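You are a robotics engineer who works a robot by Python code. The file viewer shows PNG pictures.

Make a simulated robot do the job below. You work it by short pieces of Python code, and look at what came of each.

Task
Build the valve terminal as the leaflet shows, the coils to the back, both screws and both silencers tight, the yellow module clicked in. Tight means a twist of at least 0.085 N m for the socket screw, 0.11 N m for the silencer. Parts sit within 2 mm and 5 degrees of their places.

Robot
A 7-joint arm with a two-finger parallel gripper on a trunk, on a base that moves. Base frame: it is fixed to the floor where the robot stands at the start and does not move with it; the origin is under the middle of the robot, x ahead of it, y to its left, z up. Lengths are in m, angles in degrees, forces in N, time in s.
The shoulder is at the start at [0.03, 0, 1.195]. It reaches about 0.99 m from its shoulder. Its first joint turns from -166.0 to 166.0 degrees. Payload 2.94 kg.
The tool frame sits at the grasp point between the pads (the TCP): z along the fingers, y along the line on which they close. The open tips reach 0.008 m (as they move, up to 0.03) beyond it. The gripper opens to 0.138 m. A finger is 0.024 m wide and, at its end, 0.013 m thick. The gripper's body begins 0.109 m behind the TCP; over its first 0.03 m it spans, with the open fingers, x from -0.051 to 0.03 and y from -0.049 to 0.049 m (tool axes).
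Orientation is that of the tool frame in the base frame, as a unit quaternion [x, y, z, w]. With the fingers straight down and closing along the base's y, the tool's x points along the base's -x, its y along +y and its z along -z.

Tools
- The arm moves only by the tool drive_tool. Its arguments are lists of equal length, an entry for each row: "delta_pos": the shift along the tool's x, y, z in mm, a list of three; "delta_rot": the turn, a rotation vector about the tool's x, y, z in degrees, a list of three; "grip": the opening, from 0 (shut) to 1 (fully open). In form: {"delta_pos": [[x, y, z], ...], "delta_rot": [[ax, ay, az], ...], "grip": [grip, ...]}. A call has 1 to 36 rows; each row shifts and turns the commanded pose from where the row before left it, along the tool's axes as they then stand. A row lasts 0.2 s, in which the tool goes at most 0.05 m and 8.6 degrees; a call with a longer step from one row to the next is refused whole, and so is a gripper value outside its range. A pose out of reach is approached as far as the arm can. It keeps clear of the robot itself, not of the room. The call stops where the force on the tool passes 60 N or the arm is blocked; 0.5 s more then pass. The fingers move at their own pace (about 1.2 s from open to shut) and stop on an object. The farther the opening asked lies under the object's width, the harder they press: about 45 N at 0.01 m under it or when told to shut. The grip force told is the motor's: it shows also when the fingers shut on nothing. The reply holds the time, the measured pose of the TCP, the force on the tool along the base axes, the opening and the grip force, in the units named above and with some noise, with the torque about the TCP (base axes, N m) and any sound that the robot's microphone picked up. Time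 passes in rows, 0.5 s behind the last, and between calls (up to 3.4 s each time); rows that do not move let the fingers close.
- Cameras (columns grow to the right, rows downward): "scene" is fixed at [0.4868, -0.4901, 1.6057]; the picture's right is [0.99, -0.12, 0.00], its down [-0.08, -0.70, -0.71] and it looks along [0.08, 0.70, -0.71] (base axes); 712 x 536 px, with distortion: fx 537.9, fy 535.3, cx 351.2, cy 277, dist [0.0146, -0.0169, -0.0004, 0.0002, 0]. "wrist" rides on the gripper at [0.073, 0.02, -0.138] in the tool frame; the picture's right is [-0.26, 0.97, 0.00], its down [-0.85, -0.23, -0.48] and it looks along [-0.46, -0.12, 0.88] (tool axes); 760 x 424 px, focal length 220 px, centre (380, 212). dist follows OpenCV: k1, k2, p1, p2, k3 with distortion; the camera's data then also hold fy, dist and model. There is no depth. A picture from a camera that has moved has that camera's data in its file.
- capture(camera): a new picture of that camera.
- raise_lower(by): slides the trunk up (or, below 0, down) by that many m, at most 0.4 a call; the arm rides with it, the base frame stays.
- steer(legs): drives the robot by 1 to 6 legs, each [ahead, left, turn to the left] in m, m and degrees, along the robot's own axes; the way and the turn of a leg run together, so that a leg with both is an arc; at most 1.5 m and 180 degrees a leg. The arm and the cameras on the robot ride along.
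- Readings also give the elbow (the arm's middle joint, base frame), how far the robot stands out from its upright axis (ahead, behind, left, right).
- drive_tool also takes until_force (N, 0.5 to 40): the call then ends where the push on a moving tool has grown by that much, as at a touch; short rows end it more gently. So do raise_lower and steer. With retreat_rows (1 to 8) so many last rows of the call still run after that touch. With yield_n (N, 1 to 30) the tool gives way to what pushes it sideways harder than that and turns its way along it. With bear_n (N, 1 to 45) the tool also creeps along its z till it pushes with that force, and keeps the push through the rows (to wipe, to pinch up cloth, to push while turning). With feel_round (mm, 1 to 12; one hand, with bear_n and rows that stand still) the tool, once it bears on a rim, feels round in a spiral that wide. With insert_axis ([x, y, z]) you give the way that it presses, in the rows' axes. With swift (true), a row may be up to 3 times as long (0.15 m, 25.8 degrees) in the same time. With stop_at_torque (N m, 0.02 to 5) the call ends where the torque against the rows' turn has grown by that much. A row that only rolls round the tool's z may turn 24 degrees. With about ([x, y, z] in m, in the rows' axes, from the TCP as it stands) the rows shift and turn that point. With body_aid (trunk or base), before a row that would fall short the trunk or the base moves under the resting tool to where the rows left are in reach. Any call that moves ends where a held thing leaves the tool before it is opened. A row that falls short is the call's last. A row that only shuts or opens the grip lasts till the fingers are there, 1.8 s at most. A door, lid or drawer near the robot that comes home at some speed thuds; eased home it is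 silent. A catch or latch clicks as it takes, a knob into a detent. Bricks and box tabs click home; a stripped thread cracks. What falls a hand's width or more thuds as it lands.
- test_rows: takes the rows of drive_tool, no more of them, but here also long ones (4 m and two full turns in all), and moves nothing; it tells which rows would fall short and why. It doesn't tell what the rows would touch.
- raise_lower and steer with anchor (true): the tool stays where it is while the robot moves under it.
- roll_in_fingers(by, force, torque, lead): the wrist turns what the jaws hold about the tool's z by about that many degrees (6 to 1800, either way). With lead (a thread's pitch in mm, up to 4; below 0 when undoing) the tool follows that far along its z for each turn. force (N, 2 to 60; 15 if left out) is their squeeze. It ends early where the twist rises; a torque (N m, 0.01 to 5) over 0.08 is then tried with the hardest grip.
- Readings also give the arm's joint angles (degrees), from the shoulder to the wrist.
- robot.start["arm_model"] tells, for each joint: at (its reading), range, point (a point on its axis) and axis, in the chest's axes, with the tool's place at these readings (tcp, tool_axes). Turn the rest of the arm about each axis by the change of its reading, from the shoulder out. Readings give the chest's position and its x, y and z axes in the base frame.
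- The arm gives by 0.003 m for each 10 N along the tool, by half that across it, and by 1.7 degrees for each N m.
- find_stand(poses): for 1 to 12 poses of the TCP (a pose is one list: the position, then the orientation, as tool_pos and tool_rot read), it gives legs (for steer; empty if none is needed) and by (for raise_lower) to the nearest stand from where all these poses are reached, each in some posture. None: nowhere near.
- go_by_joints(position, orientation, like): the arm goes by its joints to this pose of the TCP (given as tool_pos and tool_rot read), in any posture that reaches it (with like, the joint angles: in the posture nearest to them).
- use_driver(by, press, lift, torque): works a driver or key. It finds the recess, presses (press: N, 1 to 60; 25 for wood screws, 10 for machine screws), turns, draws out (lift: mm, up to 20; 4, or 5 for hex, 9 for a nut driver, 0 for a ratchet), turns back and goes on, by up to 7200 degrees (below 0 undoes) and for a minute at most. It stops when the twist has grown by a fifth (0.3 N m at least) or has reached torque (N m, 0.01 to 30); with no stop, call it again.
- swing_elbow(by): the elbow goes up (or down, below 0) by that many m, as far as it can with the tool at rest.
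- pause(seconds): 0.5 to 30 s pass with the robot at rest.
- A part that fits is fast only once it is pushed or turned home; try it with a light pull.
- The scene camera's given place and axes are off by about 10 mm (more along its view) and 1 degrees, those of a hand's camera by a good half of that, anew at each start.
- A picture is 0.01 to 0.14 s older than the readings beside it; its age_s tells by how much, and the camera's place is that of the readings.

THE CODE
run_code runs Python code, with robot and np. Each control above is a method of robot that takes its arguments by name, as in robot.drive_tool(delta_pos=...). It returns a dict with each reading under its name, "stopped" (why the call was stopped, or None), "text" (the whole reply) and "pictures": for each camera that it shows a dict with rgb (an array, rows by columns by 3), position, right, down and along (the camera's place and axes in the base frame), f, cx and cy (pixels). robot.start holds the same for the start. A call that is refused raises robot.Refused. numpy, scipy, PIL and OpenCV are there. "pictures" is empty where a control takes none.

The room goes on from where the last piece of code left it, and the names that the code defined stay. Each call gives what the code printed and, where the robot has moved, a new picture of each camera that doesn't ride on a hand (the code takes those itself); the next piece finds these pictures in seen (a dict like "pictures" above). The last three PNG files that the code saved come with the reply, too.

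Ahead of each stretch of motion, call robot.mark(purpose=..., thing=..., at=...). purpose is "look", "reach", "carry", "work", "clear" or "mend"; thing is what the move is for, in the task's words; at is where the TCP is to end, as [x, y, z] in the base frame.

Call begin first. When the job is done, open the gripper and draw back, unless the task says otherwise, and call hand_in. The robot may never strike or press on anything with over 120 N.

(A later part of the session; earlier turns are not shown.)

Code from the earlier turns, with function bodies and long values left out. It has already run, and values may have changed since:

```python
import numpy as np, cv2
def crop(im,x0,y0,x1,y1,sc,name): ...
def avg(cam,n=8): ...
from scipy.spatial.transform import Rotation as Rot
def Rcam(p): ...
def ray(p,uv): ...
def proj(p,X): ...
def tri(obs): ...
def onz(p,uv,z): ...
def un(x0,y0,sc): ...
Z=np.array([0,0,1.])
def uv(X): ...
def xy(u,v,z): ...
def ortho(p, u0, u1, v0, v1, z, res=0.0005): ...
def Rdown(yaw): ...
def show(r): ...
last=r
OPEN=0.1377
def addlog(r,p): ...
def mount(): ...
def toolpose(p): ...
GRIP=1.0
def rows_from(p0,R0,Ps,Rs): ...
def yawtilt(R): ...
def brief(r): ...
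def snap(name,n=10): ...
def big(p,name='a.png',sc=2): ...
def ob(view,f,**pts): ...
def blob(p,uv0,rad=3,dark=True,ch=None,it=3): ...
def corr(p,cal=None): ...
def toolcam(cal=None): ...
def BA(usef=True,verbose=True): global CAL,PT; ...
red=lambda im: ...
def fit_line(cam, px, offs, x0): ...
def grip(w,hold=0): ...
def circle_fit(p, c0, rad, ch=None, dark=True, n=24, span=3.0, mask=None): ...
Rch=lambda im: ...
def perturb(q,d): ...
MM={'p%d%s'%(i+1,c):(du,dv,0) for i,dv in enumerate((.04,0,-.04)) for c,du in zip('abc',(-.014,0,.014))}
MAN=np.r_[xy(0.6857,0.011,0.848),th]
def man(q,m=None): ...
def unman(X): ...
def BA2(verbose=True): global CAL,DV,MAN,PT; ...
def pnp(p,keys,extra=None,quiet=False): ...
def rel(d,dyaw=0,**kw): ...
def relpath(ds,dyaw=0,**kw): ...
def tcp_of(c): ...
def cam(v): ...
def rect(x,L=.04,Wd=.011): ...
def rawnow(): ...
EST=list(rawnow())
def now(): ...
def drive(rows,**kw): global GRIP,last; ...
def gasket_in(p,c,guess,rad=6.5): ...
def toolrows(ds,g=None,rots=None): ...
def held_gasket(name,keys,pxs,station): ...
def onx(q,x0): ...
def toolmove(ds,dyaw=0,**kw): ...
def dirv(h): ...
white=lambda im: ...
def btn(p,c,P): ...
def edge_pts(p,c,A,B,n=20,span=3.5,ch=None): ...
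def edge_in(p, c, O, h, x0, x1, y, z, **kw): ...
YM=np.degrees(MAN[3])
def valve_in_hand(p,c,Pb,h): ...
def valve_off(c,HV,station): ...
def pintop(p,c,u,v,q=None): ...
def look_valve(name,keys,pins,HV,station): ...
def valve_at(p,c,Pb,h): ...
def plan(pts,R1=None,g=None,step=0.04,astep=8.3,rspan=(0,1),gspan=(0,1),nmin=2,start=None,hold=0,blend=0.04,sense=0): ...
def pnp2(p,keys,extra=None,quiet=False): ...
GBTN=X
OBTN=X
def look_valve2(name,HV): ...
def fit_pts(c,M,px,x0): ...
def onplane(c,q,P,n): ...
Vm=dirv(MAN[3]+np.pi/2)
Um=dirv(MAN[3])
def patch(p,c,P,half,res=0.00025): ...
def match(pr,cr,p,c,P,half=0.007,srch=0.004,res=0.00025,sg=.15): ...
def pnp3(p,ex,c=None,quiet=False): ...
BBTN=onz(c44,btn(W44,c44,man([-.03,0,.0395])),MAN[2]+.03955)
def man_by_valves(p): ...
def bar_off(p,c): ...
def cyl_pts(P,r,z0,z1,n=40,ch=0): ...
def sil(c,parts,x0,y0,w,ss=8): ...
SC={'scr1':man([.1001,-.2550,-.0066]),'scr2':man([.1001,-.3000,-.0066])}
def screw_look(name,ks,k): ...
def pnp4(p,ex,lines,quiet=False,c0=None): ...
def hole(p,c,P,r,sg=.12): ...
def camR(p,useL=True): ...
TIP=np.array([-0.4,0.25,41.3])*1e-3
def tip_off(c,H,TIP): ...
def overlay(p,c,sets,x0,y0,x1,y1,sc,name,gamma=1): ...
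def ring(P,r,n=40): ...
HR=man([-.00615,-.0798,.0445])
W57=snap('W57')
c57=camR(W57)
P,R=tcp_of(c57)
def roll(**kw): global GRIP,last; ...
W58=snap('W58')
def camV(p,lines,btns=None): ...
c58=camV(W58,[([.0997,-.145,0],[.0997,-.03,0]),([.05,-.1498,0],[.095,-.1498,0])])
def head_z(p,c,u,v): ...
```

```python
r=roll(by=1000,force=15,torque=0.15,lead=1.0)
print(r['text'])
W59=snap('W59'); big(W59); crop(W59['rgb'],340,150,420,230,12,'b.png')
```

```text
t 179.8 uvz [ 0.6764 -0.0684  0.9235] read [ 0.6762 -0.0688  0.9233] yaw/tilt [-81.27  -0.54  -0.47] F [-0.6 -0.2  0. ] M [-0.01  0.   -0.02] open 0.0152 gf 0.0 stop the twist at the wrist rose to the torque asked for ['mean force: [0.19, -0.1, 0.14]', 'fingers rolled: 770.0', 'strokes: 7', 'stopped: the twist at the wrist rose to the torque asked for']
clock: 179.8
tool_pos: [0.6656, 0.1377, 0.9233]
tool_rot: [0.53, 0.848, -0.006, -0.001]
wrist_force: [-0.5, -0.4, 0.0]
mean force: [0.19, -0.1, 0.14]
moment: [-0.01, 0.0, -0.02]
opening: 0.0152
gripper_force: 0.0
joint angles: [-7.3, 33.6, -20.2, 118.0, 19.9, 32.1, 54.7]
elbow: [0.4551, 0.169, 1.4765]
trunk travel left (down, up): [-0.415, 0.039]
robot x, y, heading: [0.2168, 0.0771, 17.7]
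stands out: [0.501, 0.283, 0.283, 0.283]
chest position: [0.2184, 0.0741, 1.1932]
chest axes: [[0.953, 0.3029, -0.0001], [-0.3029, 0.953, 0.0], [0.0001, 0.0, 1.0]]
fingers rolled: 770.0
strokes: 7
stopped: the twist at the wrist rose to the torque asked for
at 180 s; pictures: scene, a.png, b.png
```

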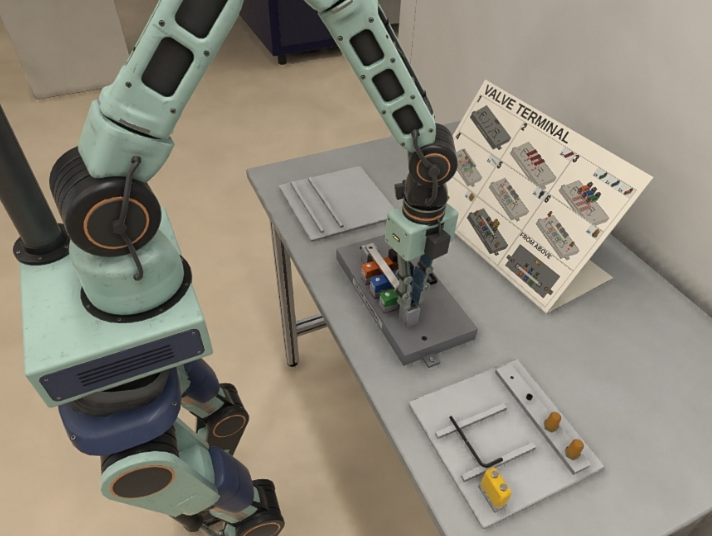

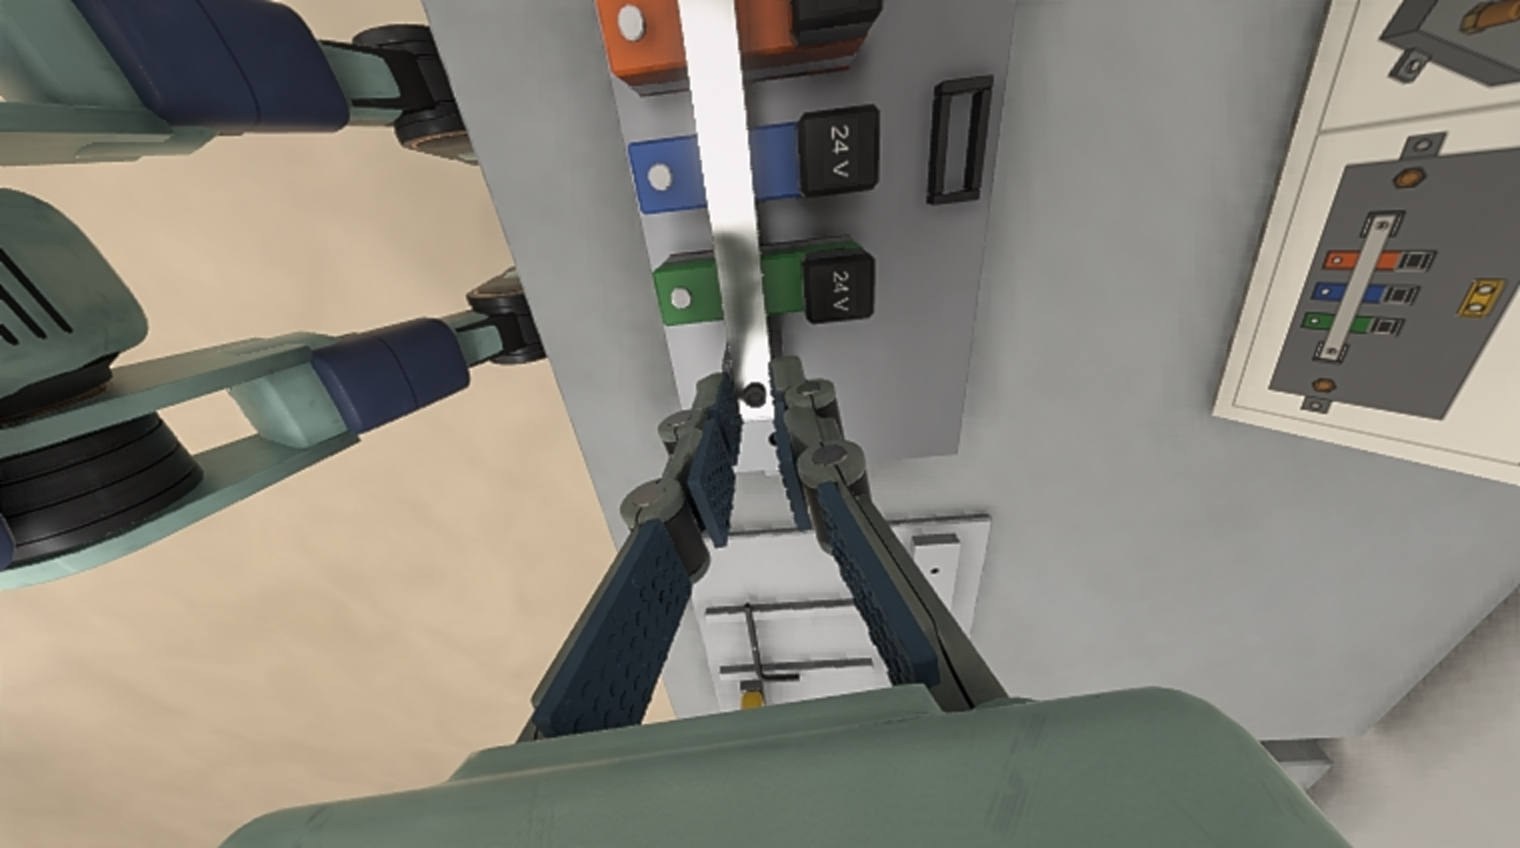

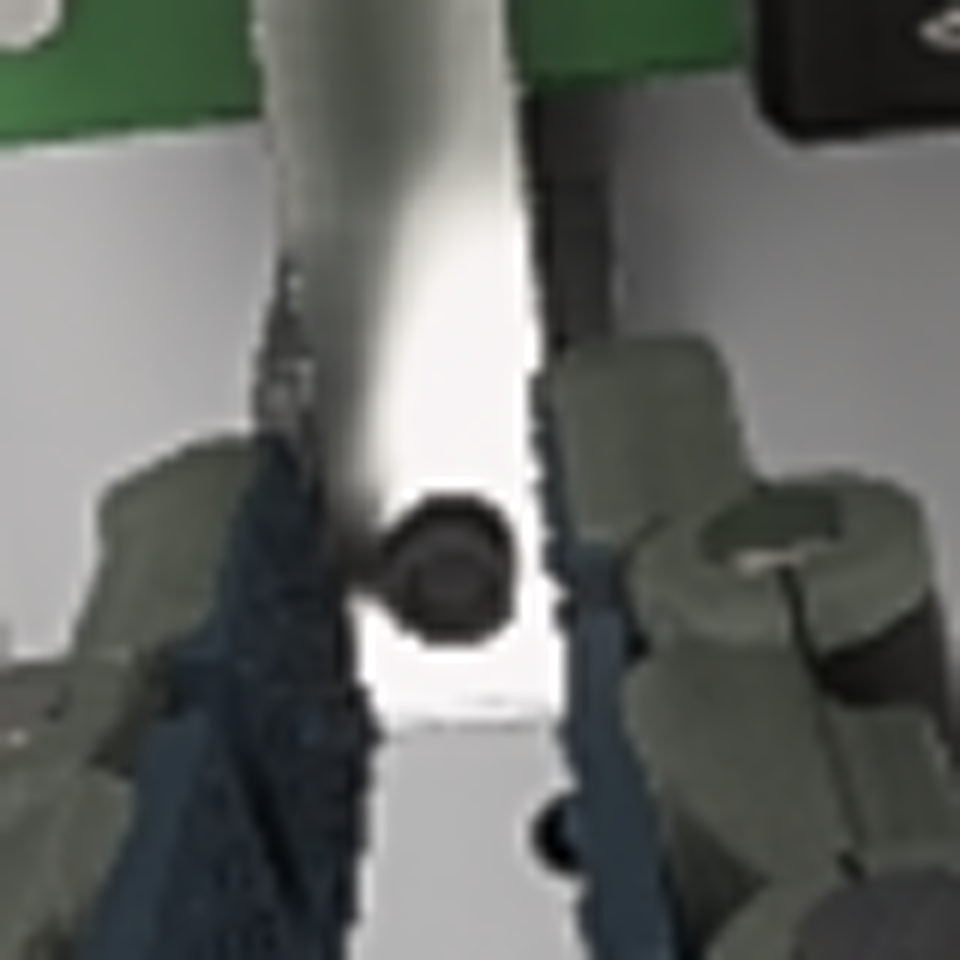

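```python
GBTN,BBTN,OBTN=[onz(c58,btn(W58,c58,P),P[2]) for P in (GBTN,BBTN,OBTN)]
c59=camV(W59,[([.0997,-.145,0],[.0997,-.03,0]),([.05,-.1498,0],[.095,-.1498,0]),([.0997,-.03,0],[.0997,.03,0])])
head_z(W59,c59,-.006,-.08)
H0=man([-.006,-.08,.0445])
overlay(W59,c59,[(ring(H0,.005),(0,255,0)),(ring(H0+.006*Z,.0046),(255,0,0))],360,175,400,217,20,'a.png')
overlay(W58,c58,[(ring(H0+.002*Z,.005),(0,255,0)),(ring(H0+.008*Z,.0046),(255,0,0))],360,175,400,217,20,'b.png')
```

```text
pnp d [0.01 0.27 1.12] [ 0.    0.01 -0.04] res [0.44 0.39 0.11] lines [0.24, -0.17, -0.01]
head centre [ -7.1596 -79.8052  46.8521] [12.7 12.9]
head centre [ -6.6912 -79.8884  47.1016] [12.7 12.9]
tcp [ -6.0314 -80.1137  73.696 ] [-81.3106  -0.5417  -0.466 ]
at 180 s; pictures: a.png, b.png
```

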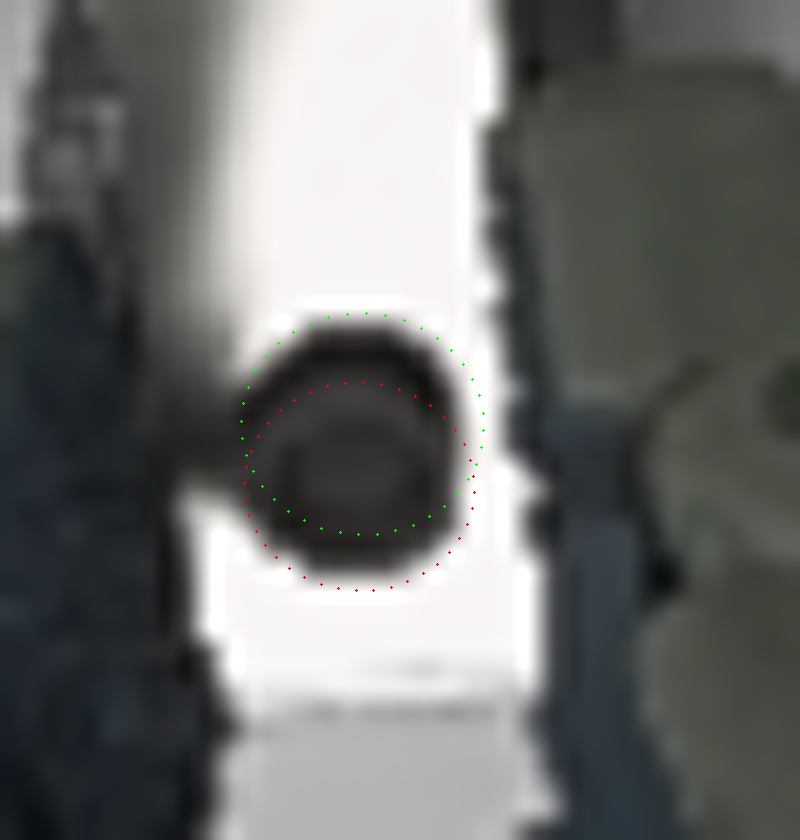

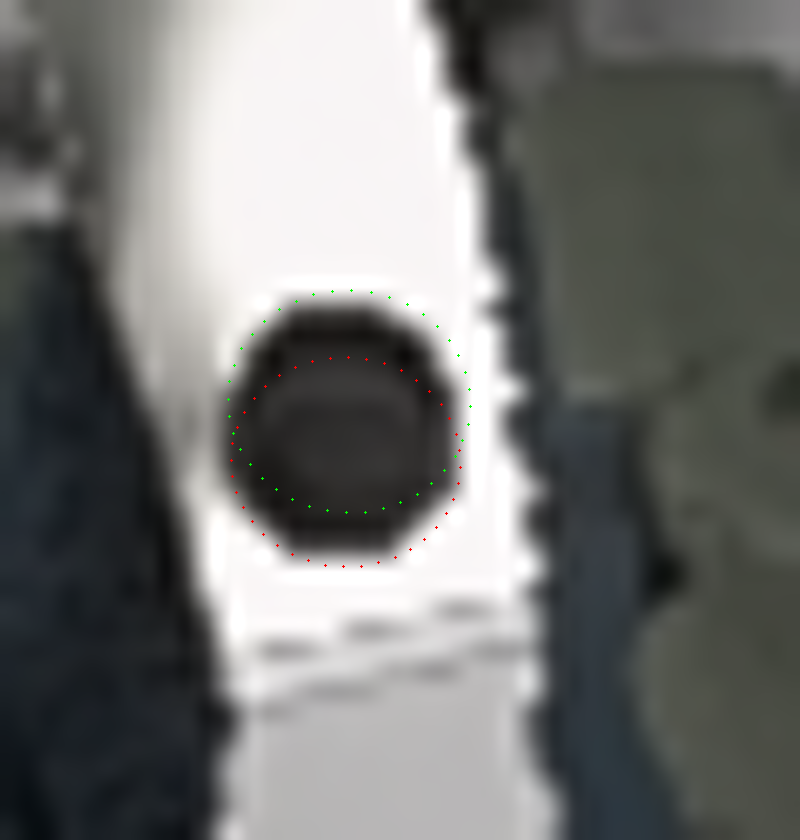

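```python
drive(toolrows([[0,0,-0.7],[0,0,0]],0.0))
m0=last['moment'][2]
drive(toolrows([[0,0,0]]*5,0.0,rots=[[0,0,1.0]]*5),stop_at_torque=0.25)
print(m0,last['moment'])
```

```text
t 181.4 uvz [ 0.6764 -0.0683  0.9235] read [ 0.6762 -0.0688  0.9234] yaw/tilt [-81.26  -0.55  -0.48] F [ 0.3  0.1 -0.2] M [ 0.06  0.02 -0.05] open 0.0083 gf 44.8 stop None ["joints allow a turn about the tool's z of: [150.0, -300.0]"]
t 183.8 uvz [ 0.6774 -0.0693  0.9242] read [ 0.6764 -0.0689  0.9235] yaw/tilt [-85.87  -0.88  -0.27] F [-1.1  0.5  0.6] M [0.1  0.01 0.12] open 0.0089 gf 44.7 stop None ["joints allow a turn about the tool's z of: [150.0, -300.0]"]
-0.05 [0.09, 0.04, 0.12]
at 184 s; pictures: scene
```

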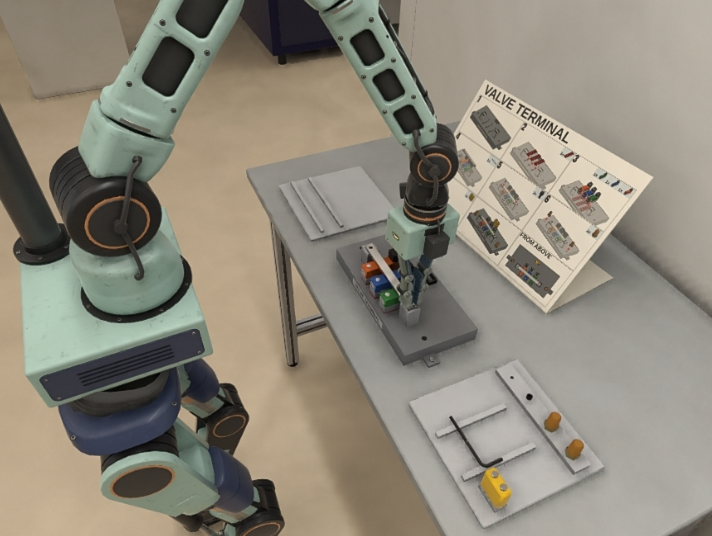

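```python
for i in range(2):
    r=robot.pause(seconds=0.5); print(r['moment'],r['mean force'],r['opening'],r['gripper_force'])
W60=snap('W60'); crop(W60['rgb'],340,150,420,230,12,'b.png')
```

```text
[0.03, 0.05, 0.06] [-0.86, -0.24, 0.1] 0.0089 44.5
[0.0, -0.01, 0.08] [-0.43, -0.44, -2.14] 0.0089 45.0
at 185 s; pictures: scene, b.png
```

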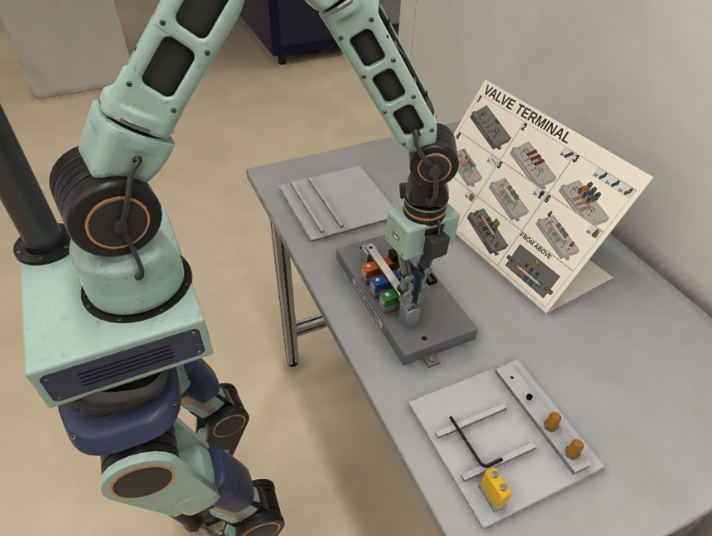

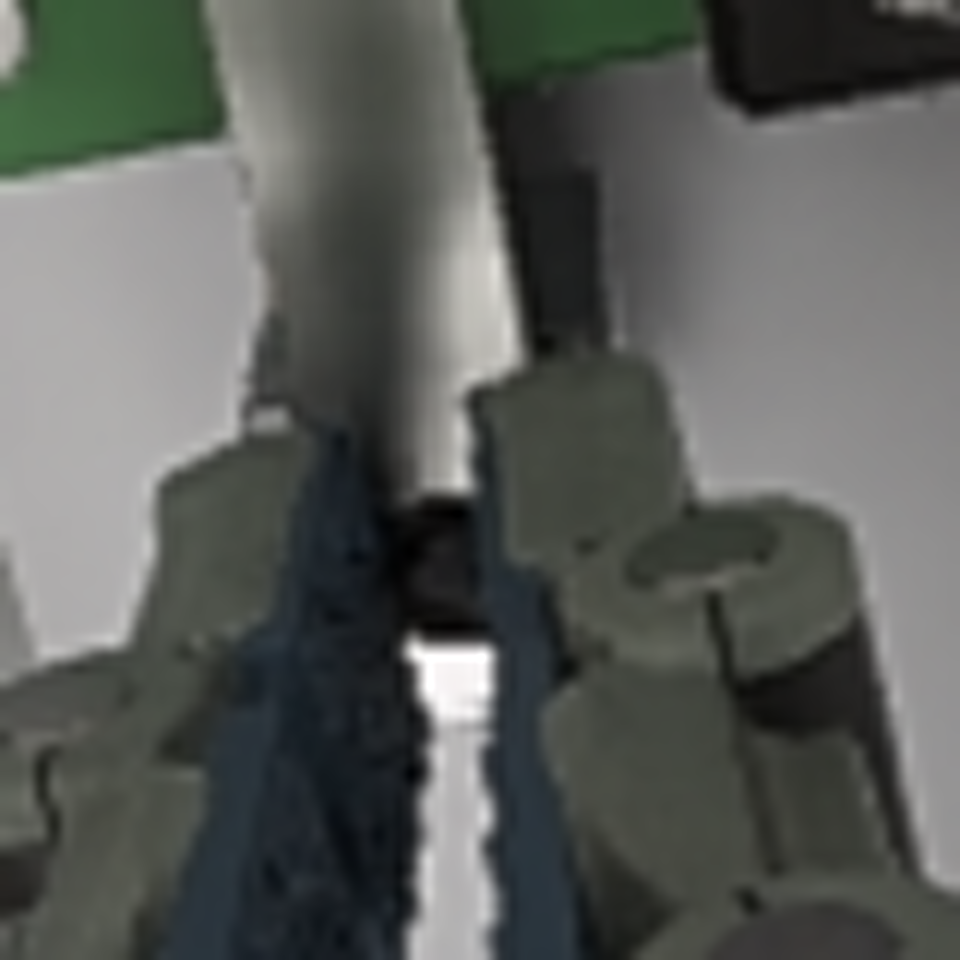

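```python
drive(toolrows([[0,0,0]]*10,0.0,rots=[[0,0,3.0]]*10),stop_at_torque=0.13)
print(last['moment'])
```

```text
t 185.7 uvz [ 0.6764 -0.07    0.9245] read [ 0.6762 -0.0687  0.9236] yaw/tilt [-88.96  -0.46  -0.46] F [-2.8  1.1  0.9] M [-0.06  0.02 -0.05] open 0.0089 gf 44.9 stop stopped in row 3: the torque grew by the amount asked; the commanded pose is now the measured one ["joints allow a turn about the tool's z of: [150.0, -300.0]", 'stopped in row 3: the torque grew by the amount asked; the commanded pose is now the measured one']
[-0.06, 0.0, -0.05]
at 186 s; pictures: scene
```

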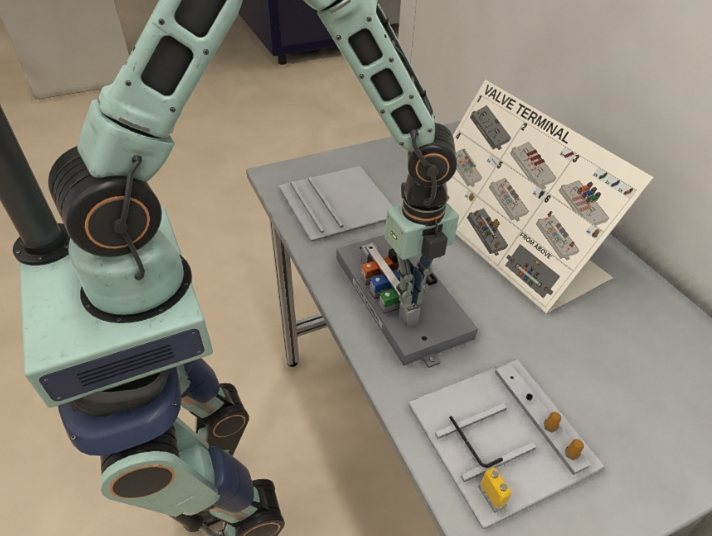

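```python
drive(toolrows([[0,0,0]]*3,0.0,rots=[[0,0,2.5]]*3))
print(last['moment'])
```

```text
t 187.3 uvz [ 0.6763 -0.0682  0.9257] read [ 0.6763 -0.0689  0.9236] yaw/tilt [-96.02  -0.42  -0.33] F [-0.6 -0.8  5. ] M [0.08 0.03 0.13] open 0.0089 gf 45.4 stop None ["joints allow a turn about the tool's z of: [140.0, -310.0]"]
[0.07, 0.05, 0.13]
at 187 s; pictures: scene
```

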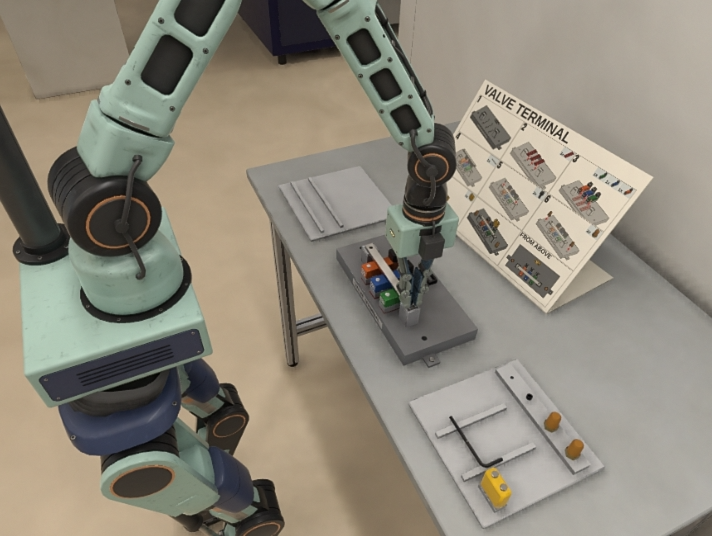

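```python
robot.mark(purpose='clear',thing='first socket screw',at=list(now()[0]+0.02*Z))
drive(toolrows([[0,0,0]],0.019))
T=man([0.1001,-0.300,0.0212])
robot.mark(purpose='reach',thing='second socket screw',at=list(T))
p0=now()[0]
drive(plan([np.r_[p0[:2],0.955],np.r_[T[:2],0.95],T+0.02*Z],Rdown(YM),rspan=(.05,.85),hold=1,blend=0.018))
W61=snap('W61'); big(W61)
EH1=man([.1001,-.255,-.0128])
def screw_look(p,k):
    c=corr(p); ex=[(SC[k],blob(p,proj(c,SC[k])[0],8.5,it=6),.15),hole(p,c,man(MM['silR']),.0046)]
    c=pnp3(p,ex); P,R=tcp_of(c); print('tcp',unman(P)*1e3,yawtilt(R),k,'in tool',R.inv().apply(SC[k]-P)*1e3)
    crop(p['rgb'],330,140,430,240,10,'b.png'); return c
c61=screw_look(W61,'scr2')
```

```text
t 188.3 uvz [ 0.6762 -0.0682  0.9257] read [ 0.6762 -0.0688  0.9236] yaw/tilt [-96.06  -0.51  -0.37] F [ 0.8 -0.1 -1.6] M [ 0.01 -0.01  0.02] open 0.0185 gf 0.0 stop None ['mean force: [0.04, 0.15, 0.41]', "joints allow a turn about the tool's z of: [140.0, -310.0]"]
t 192.0 uvz [ 0.7831 -0.2868  0.8891] read [ 0.7804 -0.2879  0.8877] yaw/tilt [-0.02 -0.02 -0.02] F [-0.1 -0.3 -0.3] M [ 0.02 -0.02  0.02] open 0.0185 gf 0.0 stop None ["joints allow a turn about the tool's z of: [230.0, -170.0]"]
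pnp d [-0.02  0.54 -1.91] [ 0.02  0.02 -1.75] res [0.09 0.03] [0.15 0.12]
tcp [ 101.3732 -299.6364   36.2083] [-1.7658 -0.0418  0.0042] scr2 in tool [ 1.2326 -0.3968 42.8092]
at 192 s; pictures: scene, a.png, b.png
```

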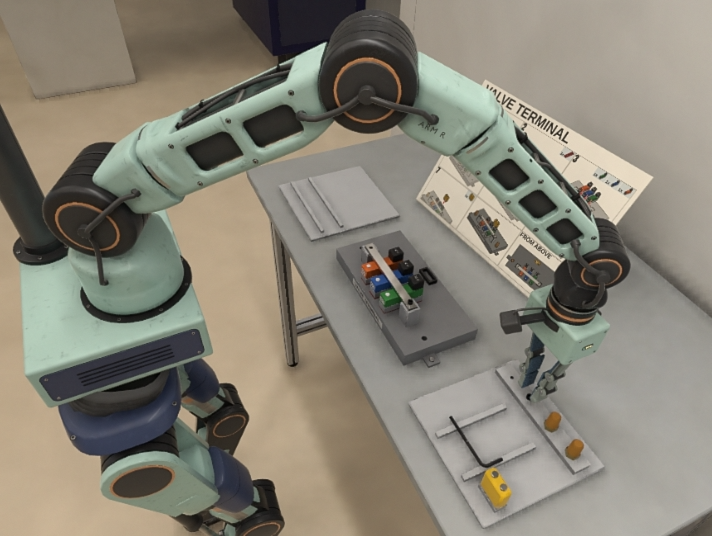

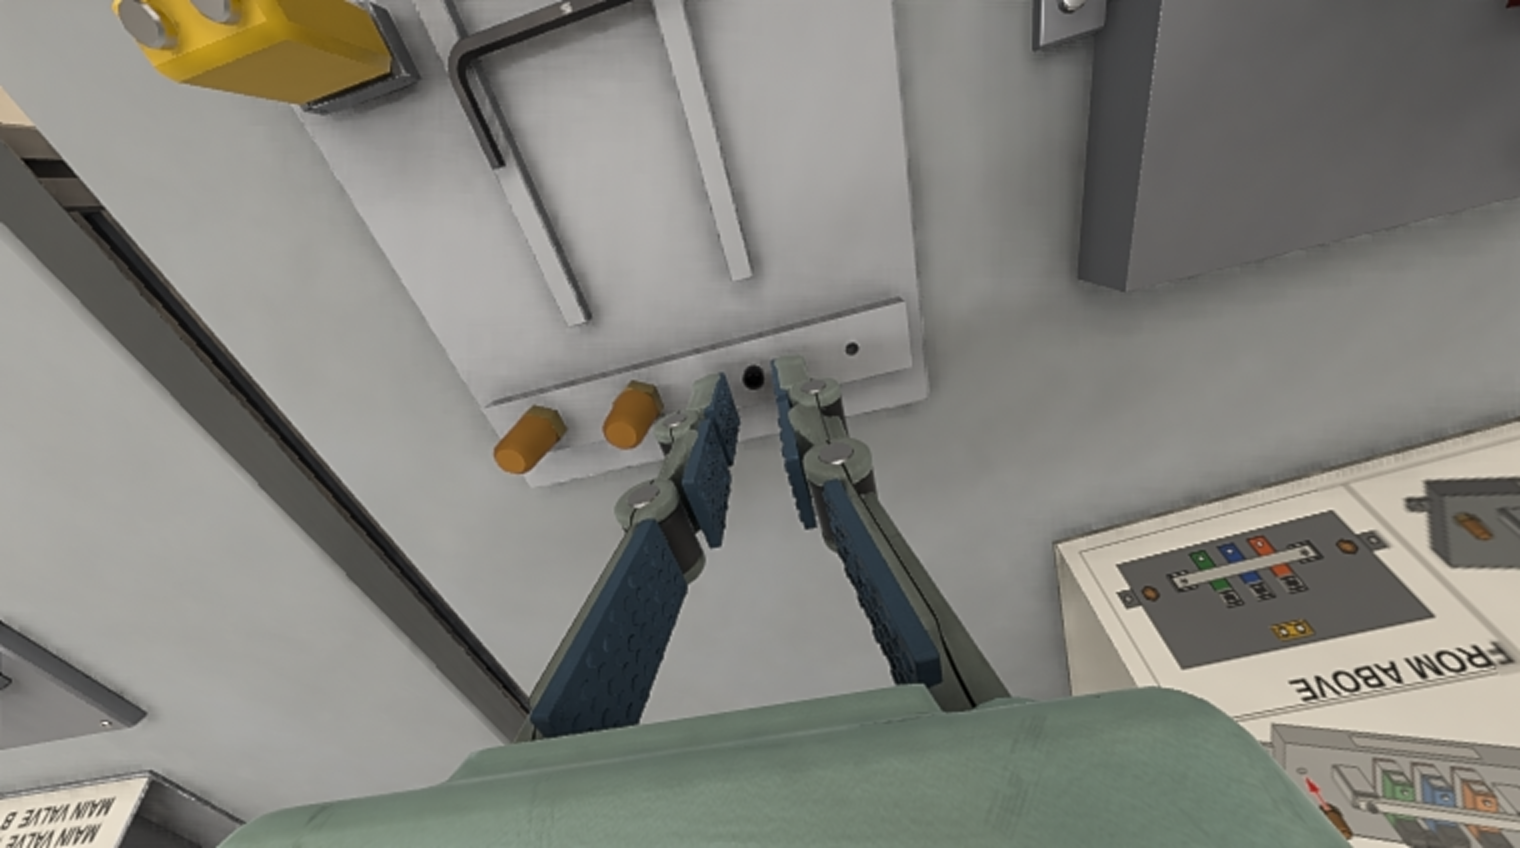

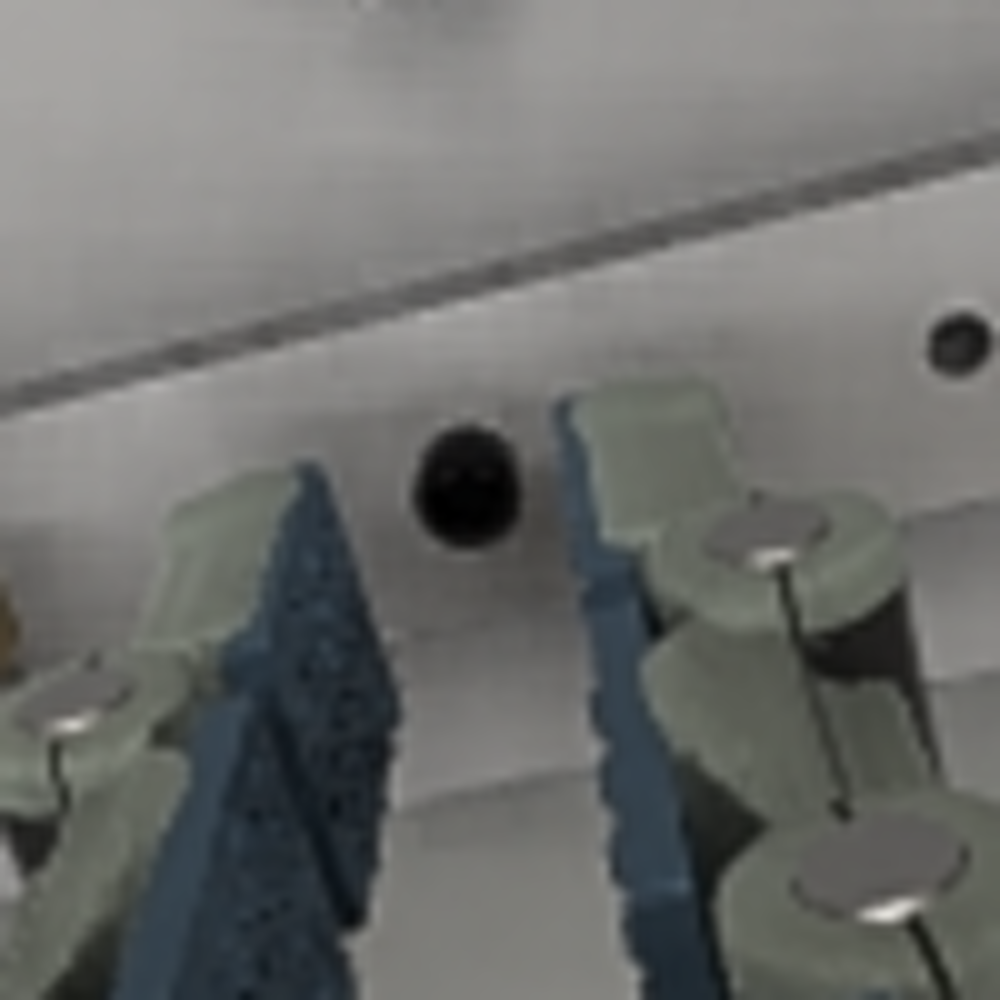

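```python
def screw_look(p,k):
    c=corr(p); ex=[(SC[k],blob(p,proj(c,SC[k])[0],8.5,it=6),.15),hole(p,c,EH1,.0033,.15)]
    c=pnp4(p,ex,[([.03,-.1498,0],[.095,-.1498,0]),([.0997,-.145,0],[.0997,-.05,0])]); P,R=tcp_of(c); t=R.inv().apply(SC[k]-P)*1e3; print('tcp',unman(P)*1e3,yawtilt(R),k,'in tool',t)
    crop(p['rgb'],330,140,430,240,10,'b.png'); return c,t
c61,t=screw_look(W61,'scr2')
drive(toolmove([[.6*(t[0]-0.2),.6*(t[1]-.25),t[2]-27.6]],step=0.01))
W62=snap('W62'); c62,t=screw_look(W62,'scr2')
```

```text
pnp d [-1.69 -1.16  0.87] [ 0.01  0.02 -0.03] res [0.19 0.07] lines [0.03, 0.03]
tcp [ 100.3778 -299.2692   38.9978] [-0.054  -0.0433 -0.0133] scr2 in tool [ 0.2472 -0.7186 45.5982]
t 192.8 uvz [ 0.783  -0.2874  0.8732] read [ 0.7827 -0.289   0.8704] yaw/tilt [ 0.06 -0.01 -0.05] F [-0.2  0.6  0. ] M [-0.02  0.02  0.01] open 0.0185 gf 0.0 stop None ["joints allow a turn about the tool's z of: [230.0, -170.0]"]
pnp d [-1.08 -0.43 -1.39] [ 0.02  0.02 -0.03] res [0.42 0.41] lines [0.01, 0.01]
tcp [ 100.8342 -299.1546   20.8623] [ 0.0301 -0.0291 -0.038 ] scr2 in tool [ 0.726  -0.8221 27.4632]
at 193 s; pictures: scene, b.png
```

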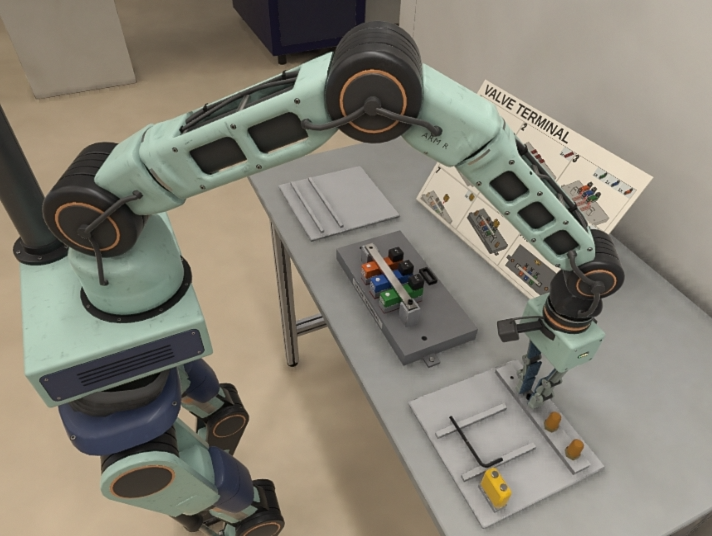

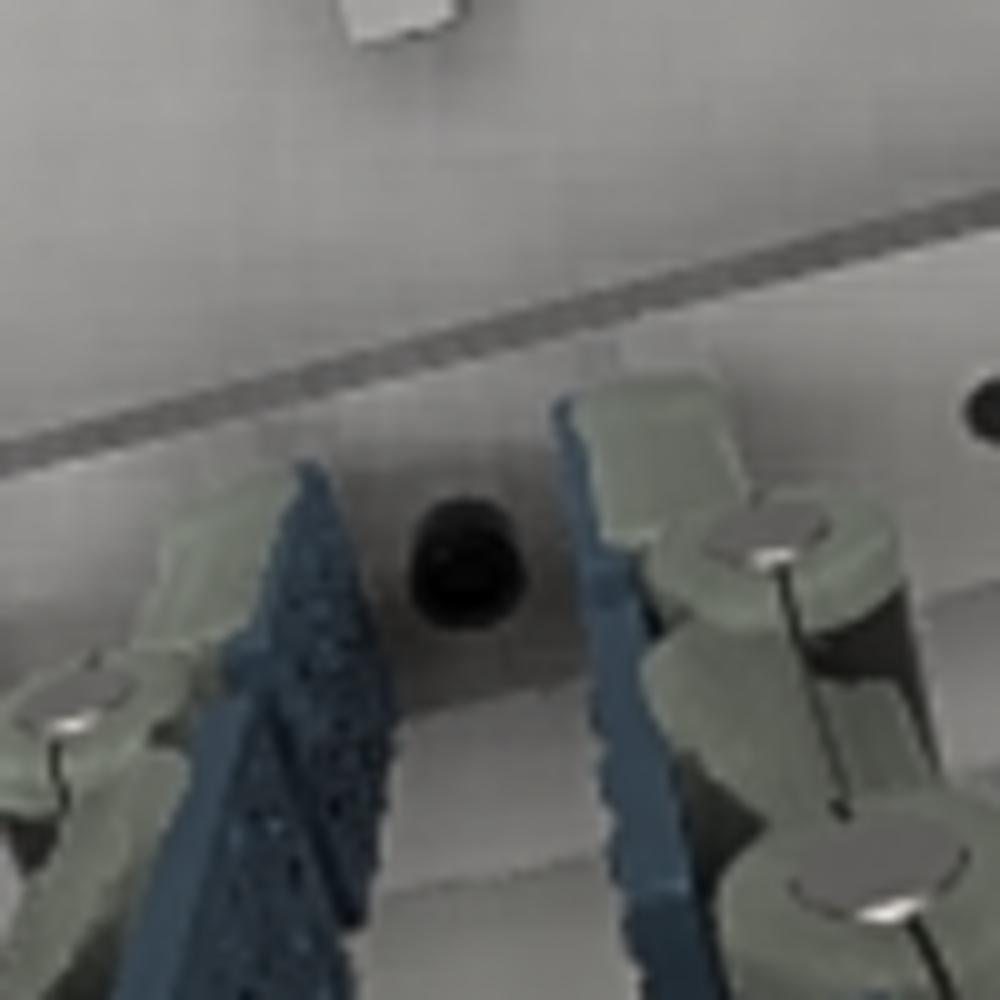

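```python
rows=toolrows([[0.2,-0.75,0],[0,0,0]],0.002); rows['grip'][0]=0.0145/OPEN
drive(rows)
W63=snap('W63'); crop(W63['rgb'],340,150,420,230,12,'c.png')
assert 0.007<last['opening']<0.0105
T=man([-0.006,0.0803,0.0445+0.042+0.009])
robot.mark(purpose='carry',thing='second socket screw',at=list(man([-0.006,0.08,0.078])))
p0=now()[0]
drive(plan([np.r_[p0[:2],0.972],np.r_[T[:2],0.972],T],Rdown(YM+90),hold=1,blend=0.03,step=0.035,rspan=(.1,.92)))
W64=snap('W64'); big(W64); crop(W64['rgb'],340,150,420,230,12,'b.png')
```

```text
t 194.0 uvz [ 0.7816 -0.2882  0.8727] read [ 0.7802 -0.2903  0.8712] yaw/tilt [ 0.01  0.01 -0.01] F [ 0.1  0.3 -0.4] M [0.02 0.02 0.02] open 0.0082 gf 45.0 stop None ["joints allow a turn about the tool's z of: [230.0, -170.0]"]
t 197.8 uvz [0.6757 0.0926 0.9454] read [0.6783 0.0908 0.9447] yaw/tilt [89.56 -0.27  0.43] F [-0.5 -0.4 -0.4] M [ 0.03 -0.03  0.  ] open 0.0082 gf 45.1 stop None ["joints allow a turn about the tool's z of: [300.0, -150.0]"]
at 198 s; pictures: scene, c.png, a.png, b.png
```

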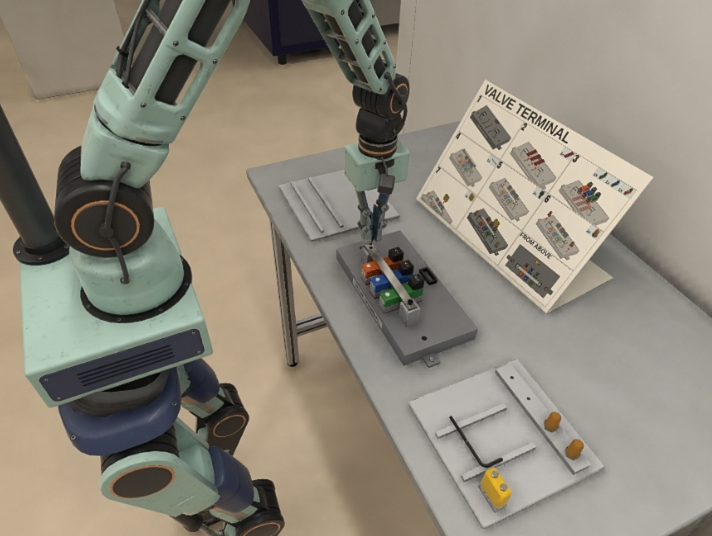

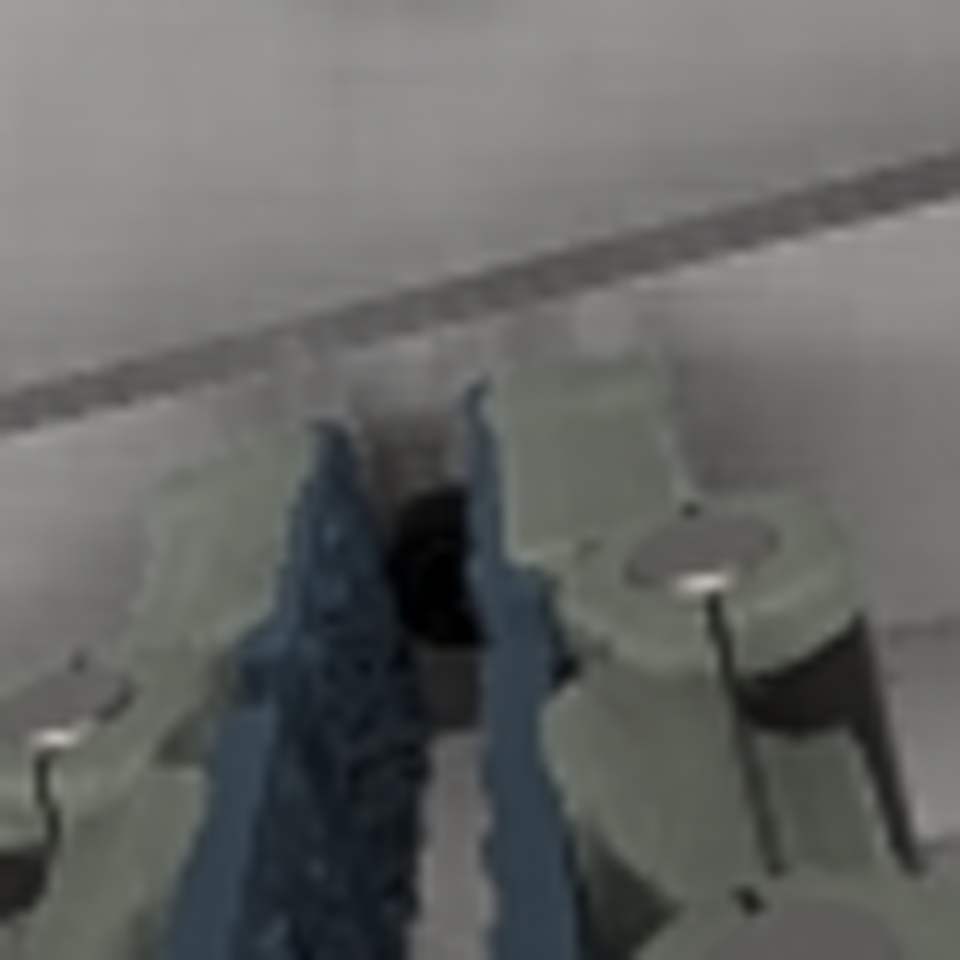

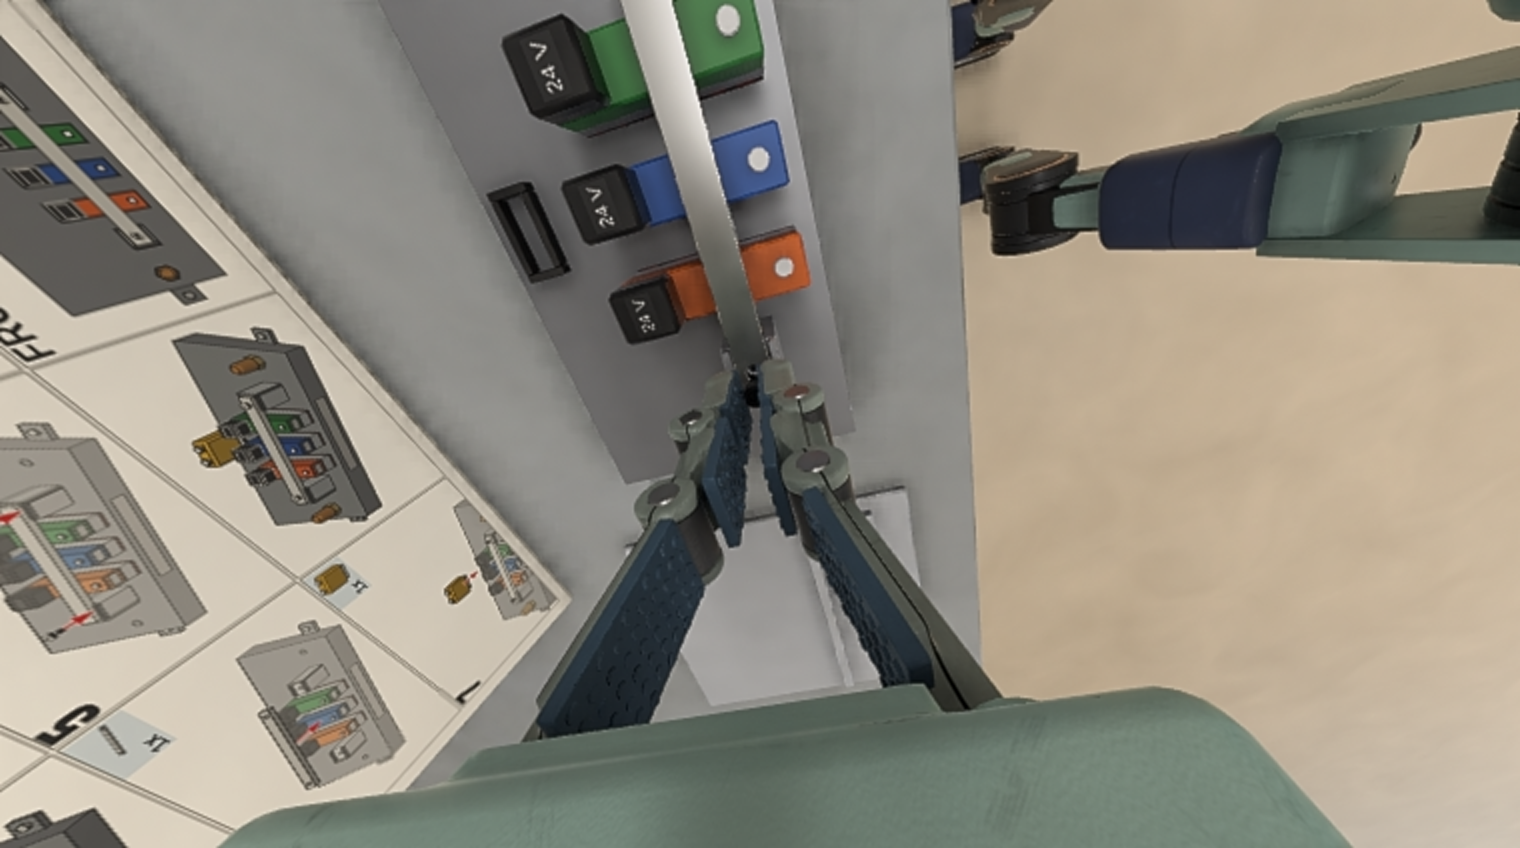

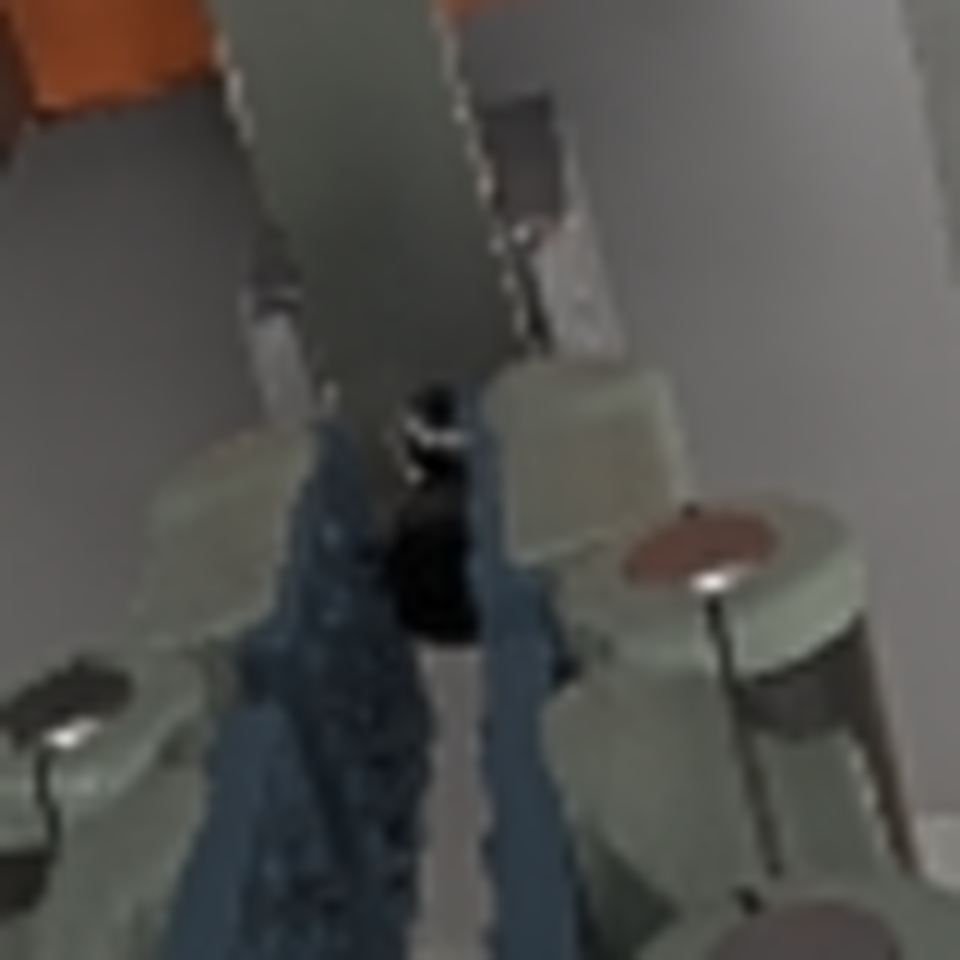

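```python
LL=[([-.0495,.06,0],[-.0495,.14,0]),([.0997,.03,0],[.0997,.145,0]),([.0997,-.07,0],[.0997,-.025,0]),([-.0495,-.05,0],[-.0495,.03,0])]
TIP=np.array([0.05,0.25,42.0])*1e-3
c64=camV(W64,LL); HL=man([-.006,.0802,.0445]); d=tip_off(c64,HL,TIP)
print('bar edges',edge_in(W64,c64,HL,MAN[3]+np.pi/2,-.12,-.012,-.008,0,span=2,n=40),edge_in(W64,c64,HL,MAN[3]+np.pi/2,-.12,-.012,.008,0,span=2,n=40))
P,R=tcp_of(c64); t=P+R.apply(TIP)
overlay(W64,c64,[(ring(HL,.0033),(0,255,0)),(ring(t,.003),(255,0,0)),(ring(t+.0175*Z,.005),(255,255,0))],360,170,400,212,20,'a.png',.6)
p0,R0=now()
drive(plan([p0-0.6e-3*d[0]*Um-0.55e-3*d[1]*Vm-(d[2]-2.3)*1e-3*Z],Rot.from_rotvec(0.5*(Rdown(YM+90)*R.inv()).as_rotvec())*R0,step=0.004))
W65=snap('W65'); c65=camV(W65,LL); d=tip_off(c65,HL,TIP)
```

```text
pnp d [ 1.06  0.41 -0.09] [-0.03 -0.09 -0.01] res [0.7  0.31 0.24] lines [-0.21, 0.04, -0.06, -0.11]
tip off [-0.8587  0.9594  7.845 ] tcp [-6.4738 80.9169 94.3433] [89.5547 -0.1814  0.3998]
bar edges [-7.9244 -0.3788  0.1221] [8.5189 0.0086 0.0845]
t 198.6 uvz [0.6778 0.0921 0.9395] read [0.6783 0.0904 0.9391] yaw/tilt [89.44 -0.04 -0.31] F [-1.1  0.1 -1. ] M [-0.02 -0.04  0.02] open 0.0082 gf 44.7 stop None ["joints allow a turn about the tool's z of: [300.0, -150.0]"]
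pnp d [ 0.33  0.49 -0.15] [-0.01 -0.07 -0.05] res [0.79 0.52 0.61] lines [-0.14, -0.01, -0.06, -0.19]
tip off [0.7344 0.0637 1.9301] tcp [-5.0345 80.545  88.4293] [89.3912  0.0241 -0.3173]
at 199 s; pictures: scene, a.png
```

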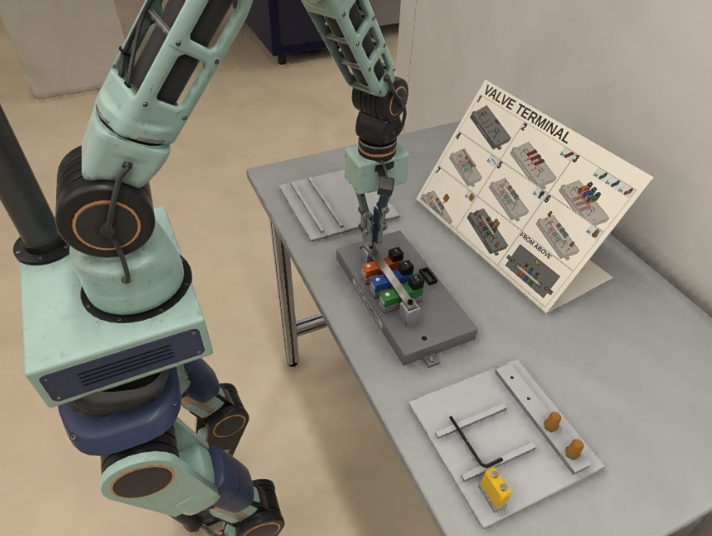

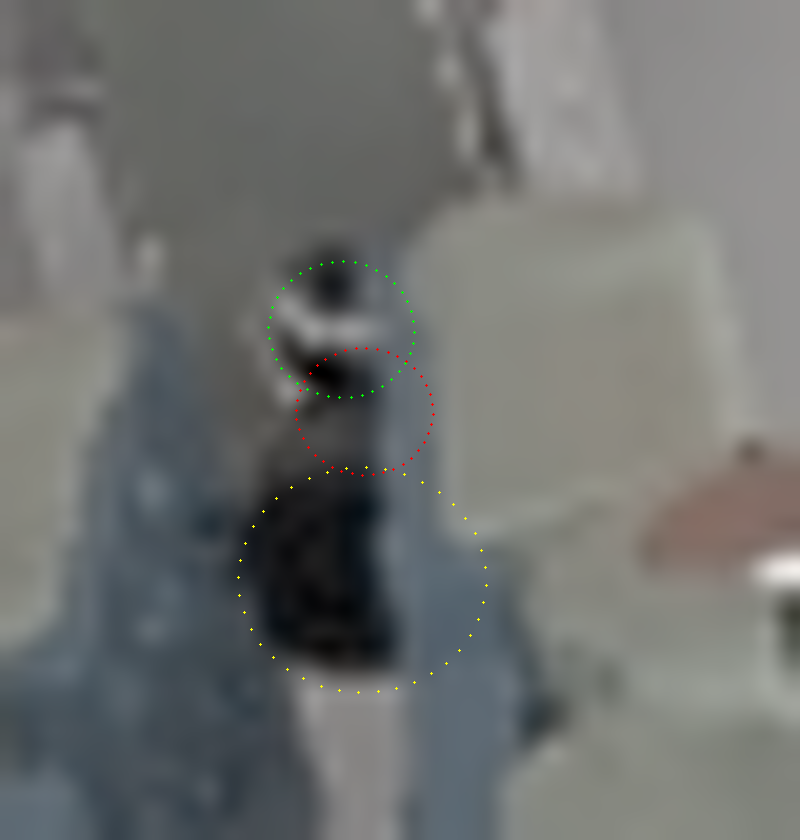

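```python
drive(relpath([[-0.35,-0.1,-0.6],[-0.35,-0.1,-12.0]],0,step=0.002,blend=0.0003),until_force=3)
W66=snap('W66'); c66=camV(W66,LL); d=tip_off(c66,HL,TIP)
crop(W66['rgb'],340,150,420,230,12,'b.png')
```

```text
t 200.8 uvz [0.6777 0.0923 0.9294] read [0.6778 0.09   0.929 ] yaw/tilt [89.57  0.02 -0.4 ] F [-0.3 -0.1  0. ] M [-0.01 -0.06  0.02] open 0.0082 gf 44.5 stop stopped in row 8: the force on the tool changed by as much as was asked; the commanded pose now lies on the row's line, as far along as the tool got ["joints allow a turn about the tool's z of: [300.0, -150.0]", "stopped in row 8: the force on the tool changed by as much as was asked; the commanded pose now lies on the row's line, as far along as the tool got"]
pnp d [-0.51  0.21  0.27] [-0.01 -0.04 -0.1 ] res [2.21 0.3  0.64] lines [-0.11, 0.03, 0.0, -0.18]
tip off [-0.172  -0.1564 -7.7589] tcp [-5.971  80.3953 78.7399] [89.4614  0.0645 -0.4131]
at 201 s; pictures: scene, b.png
```

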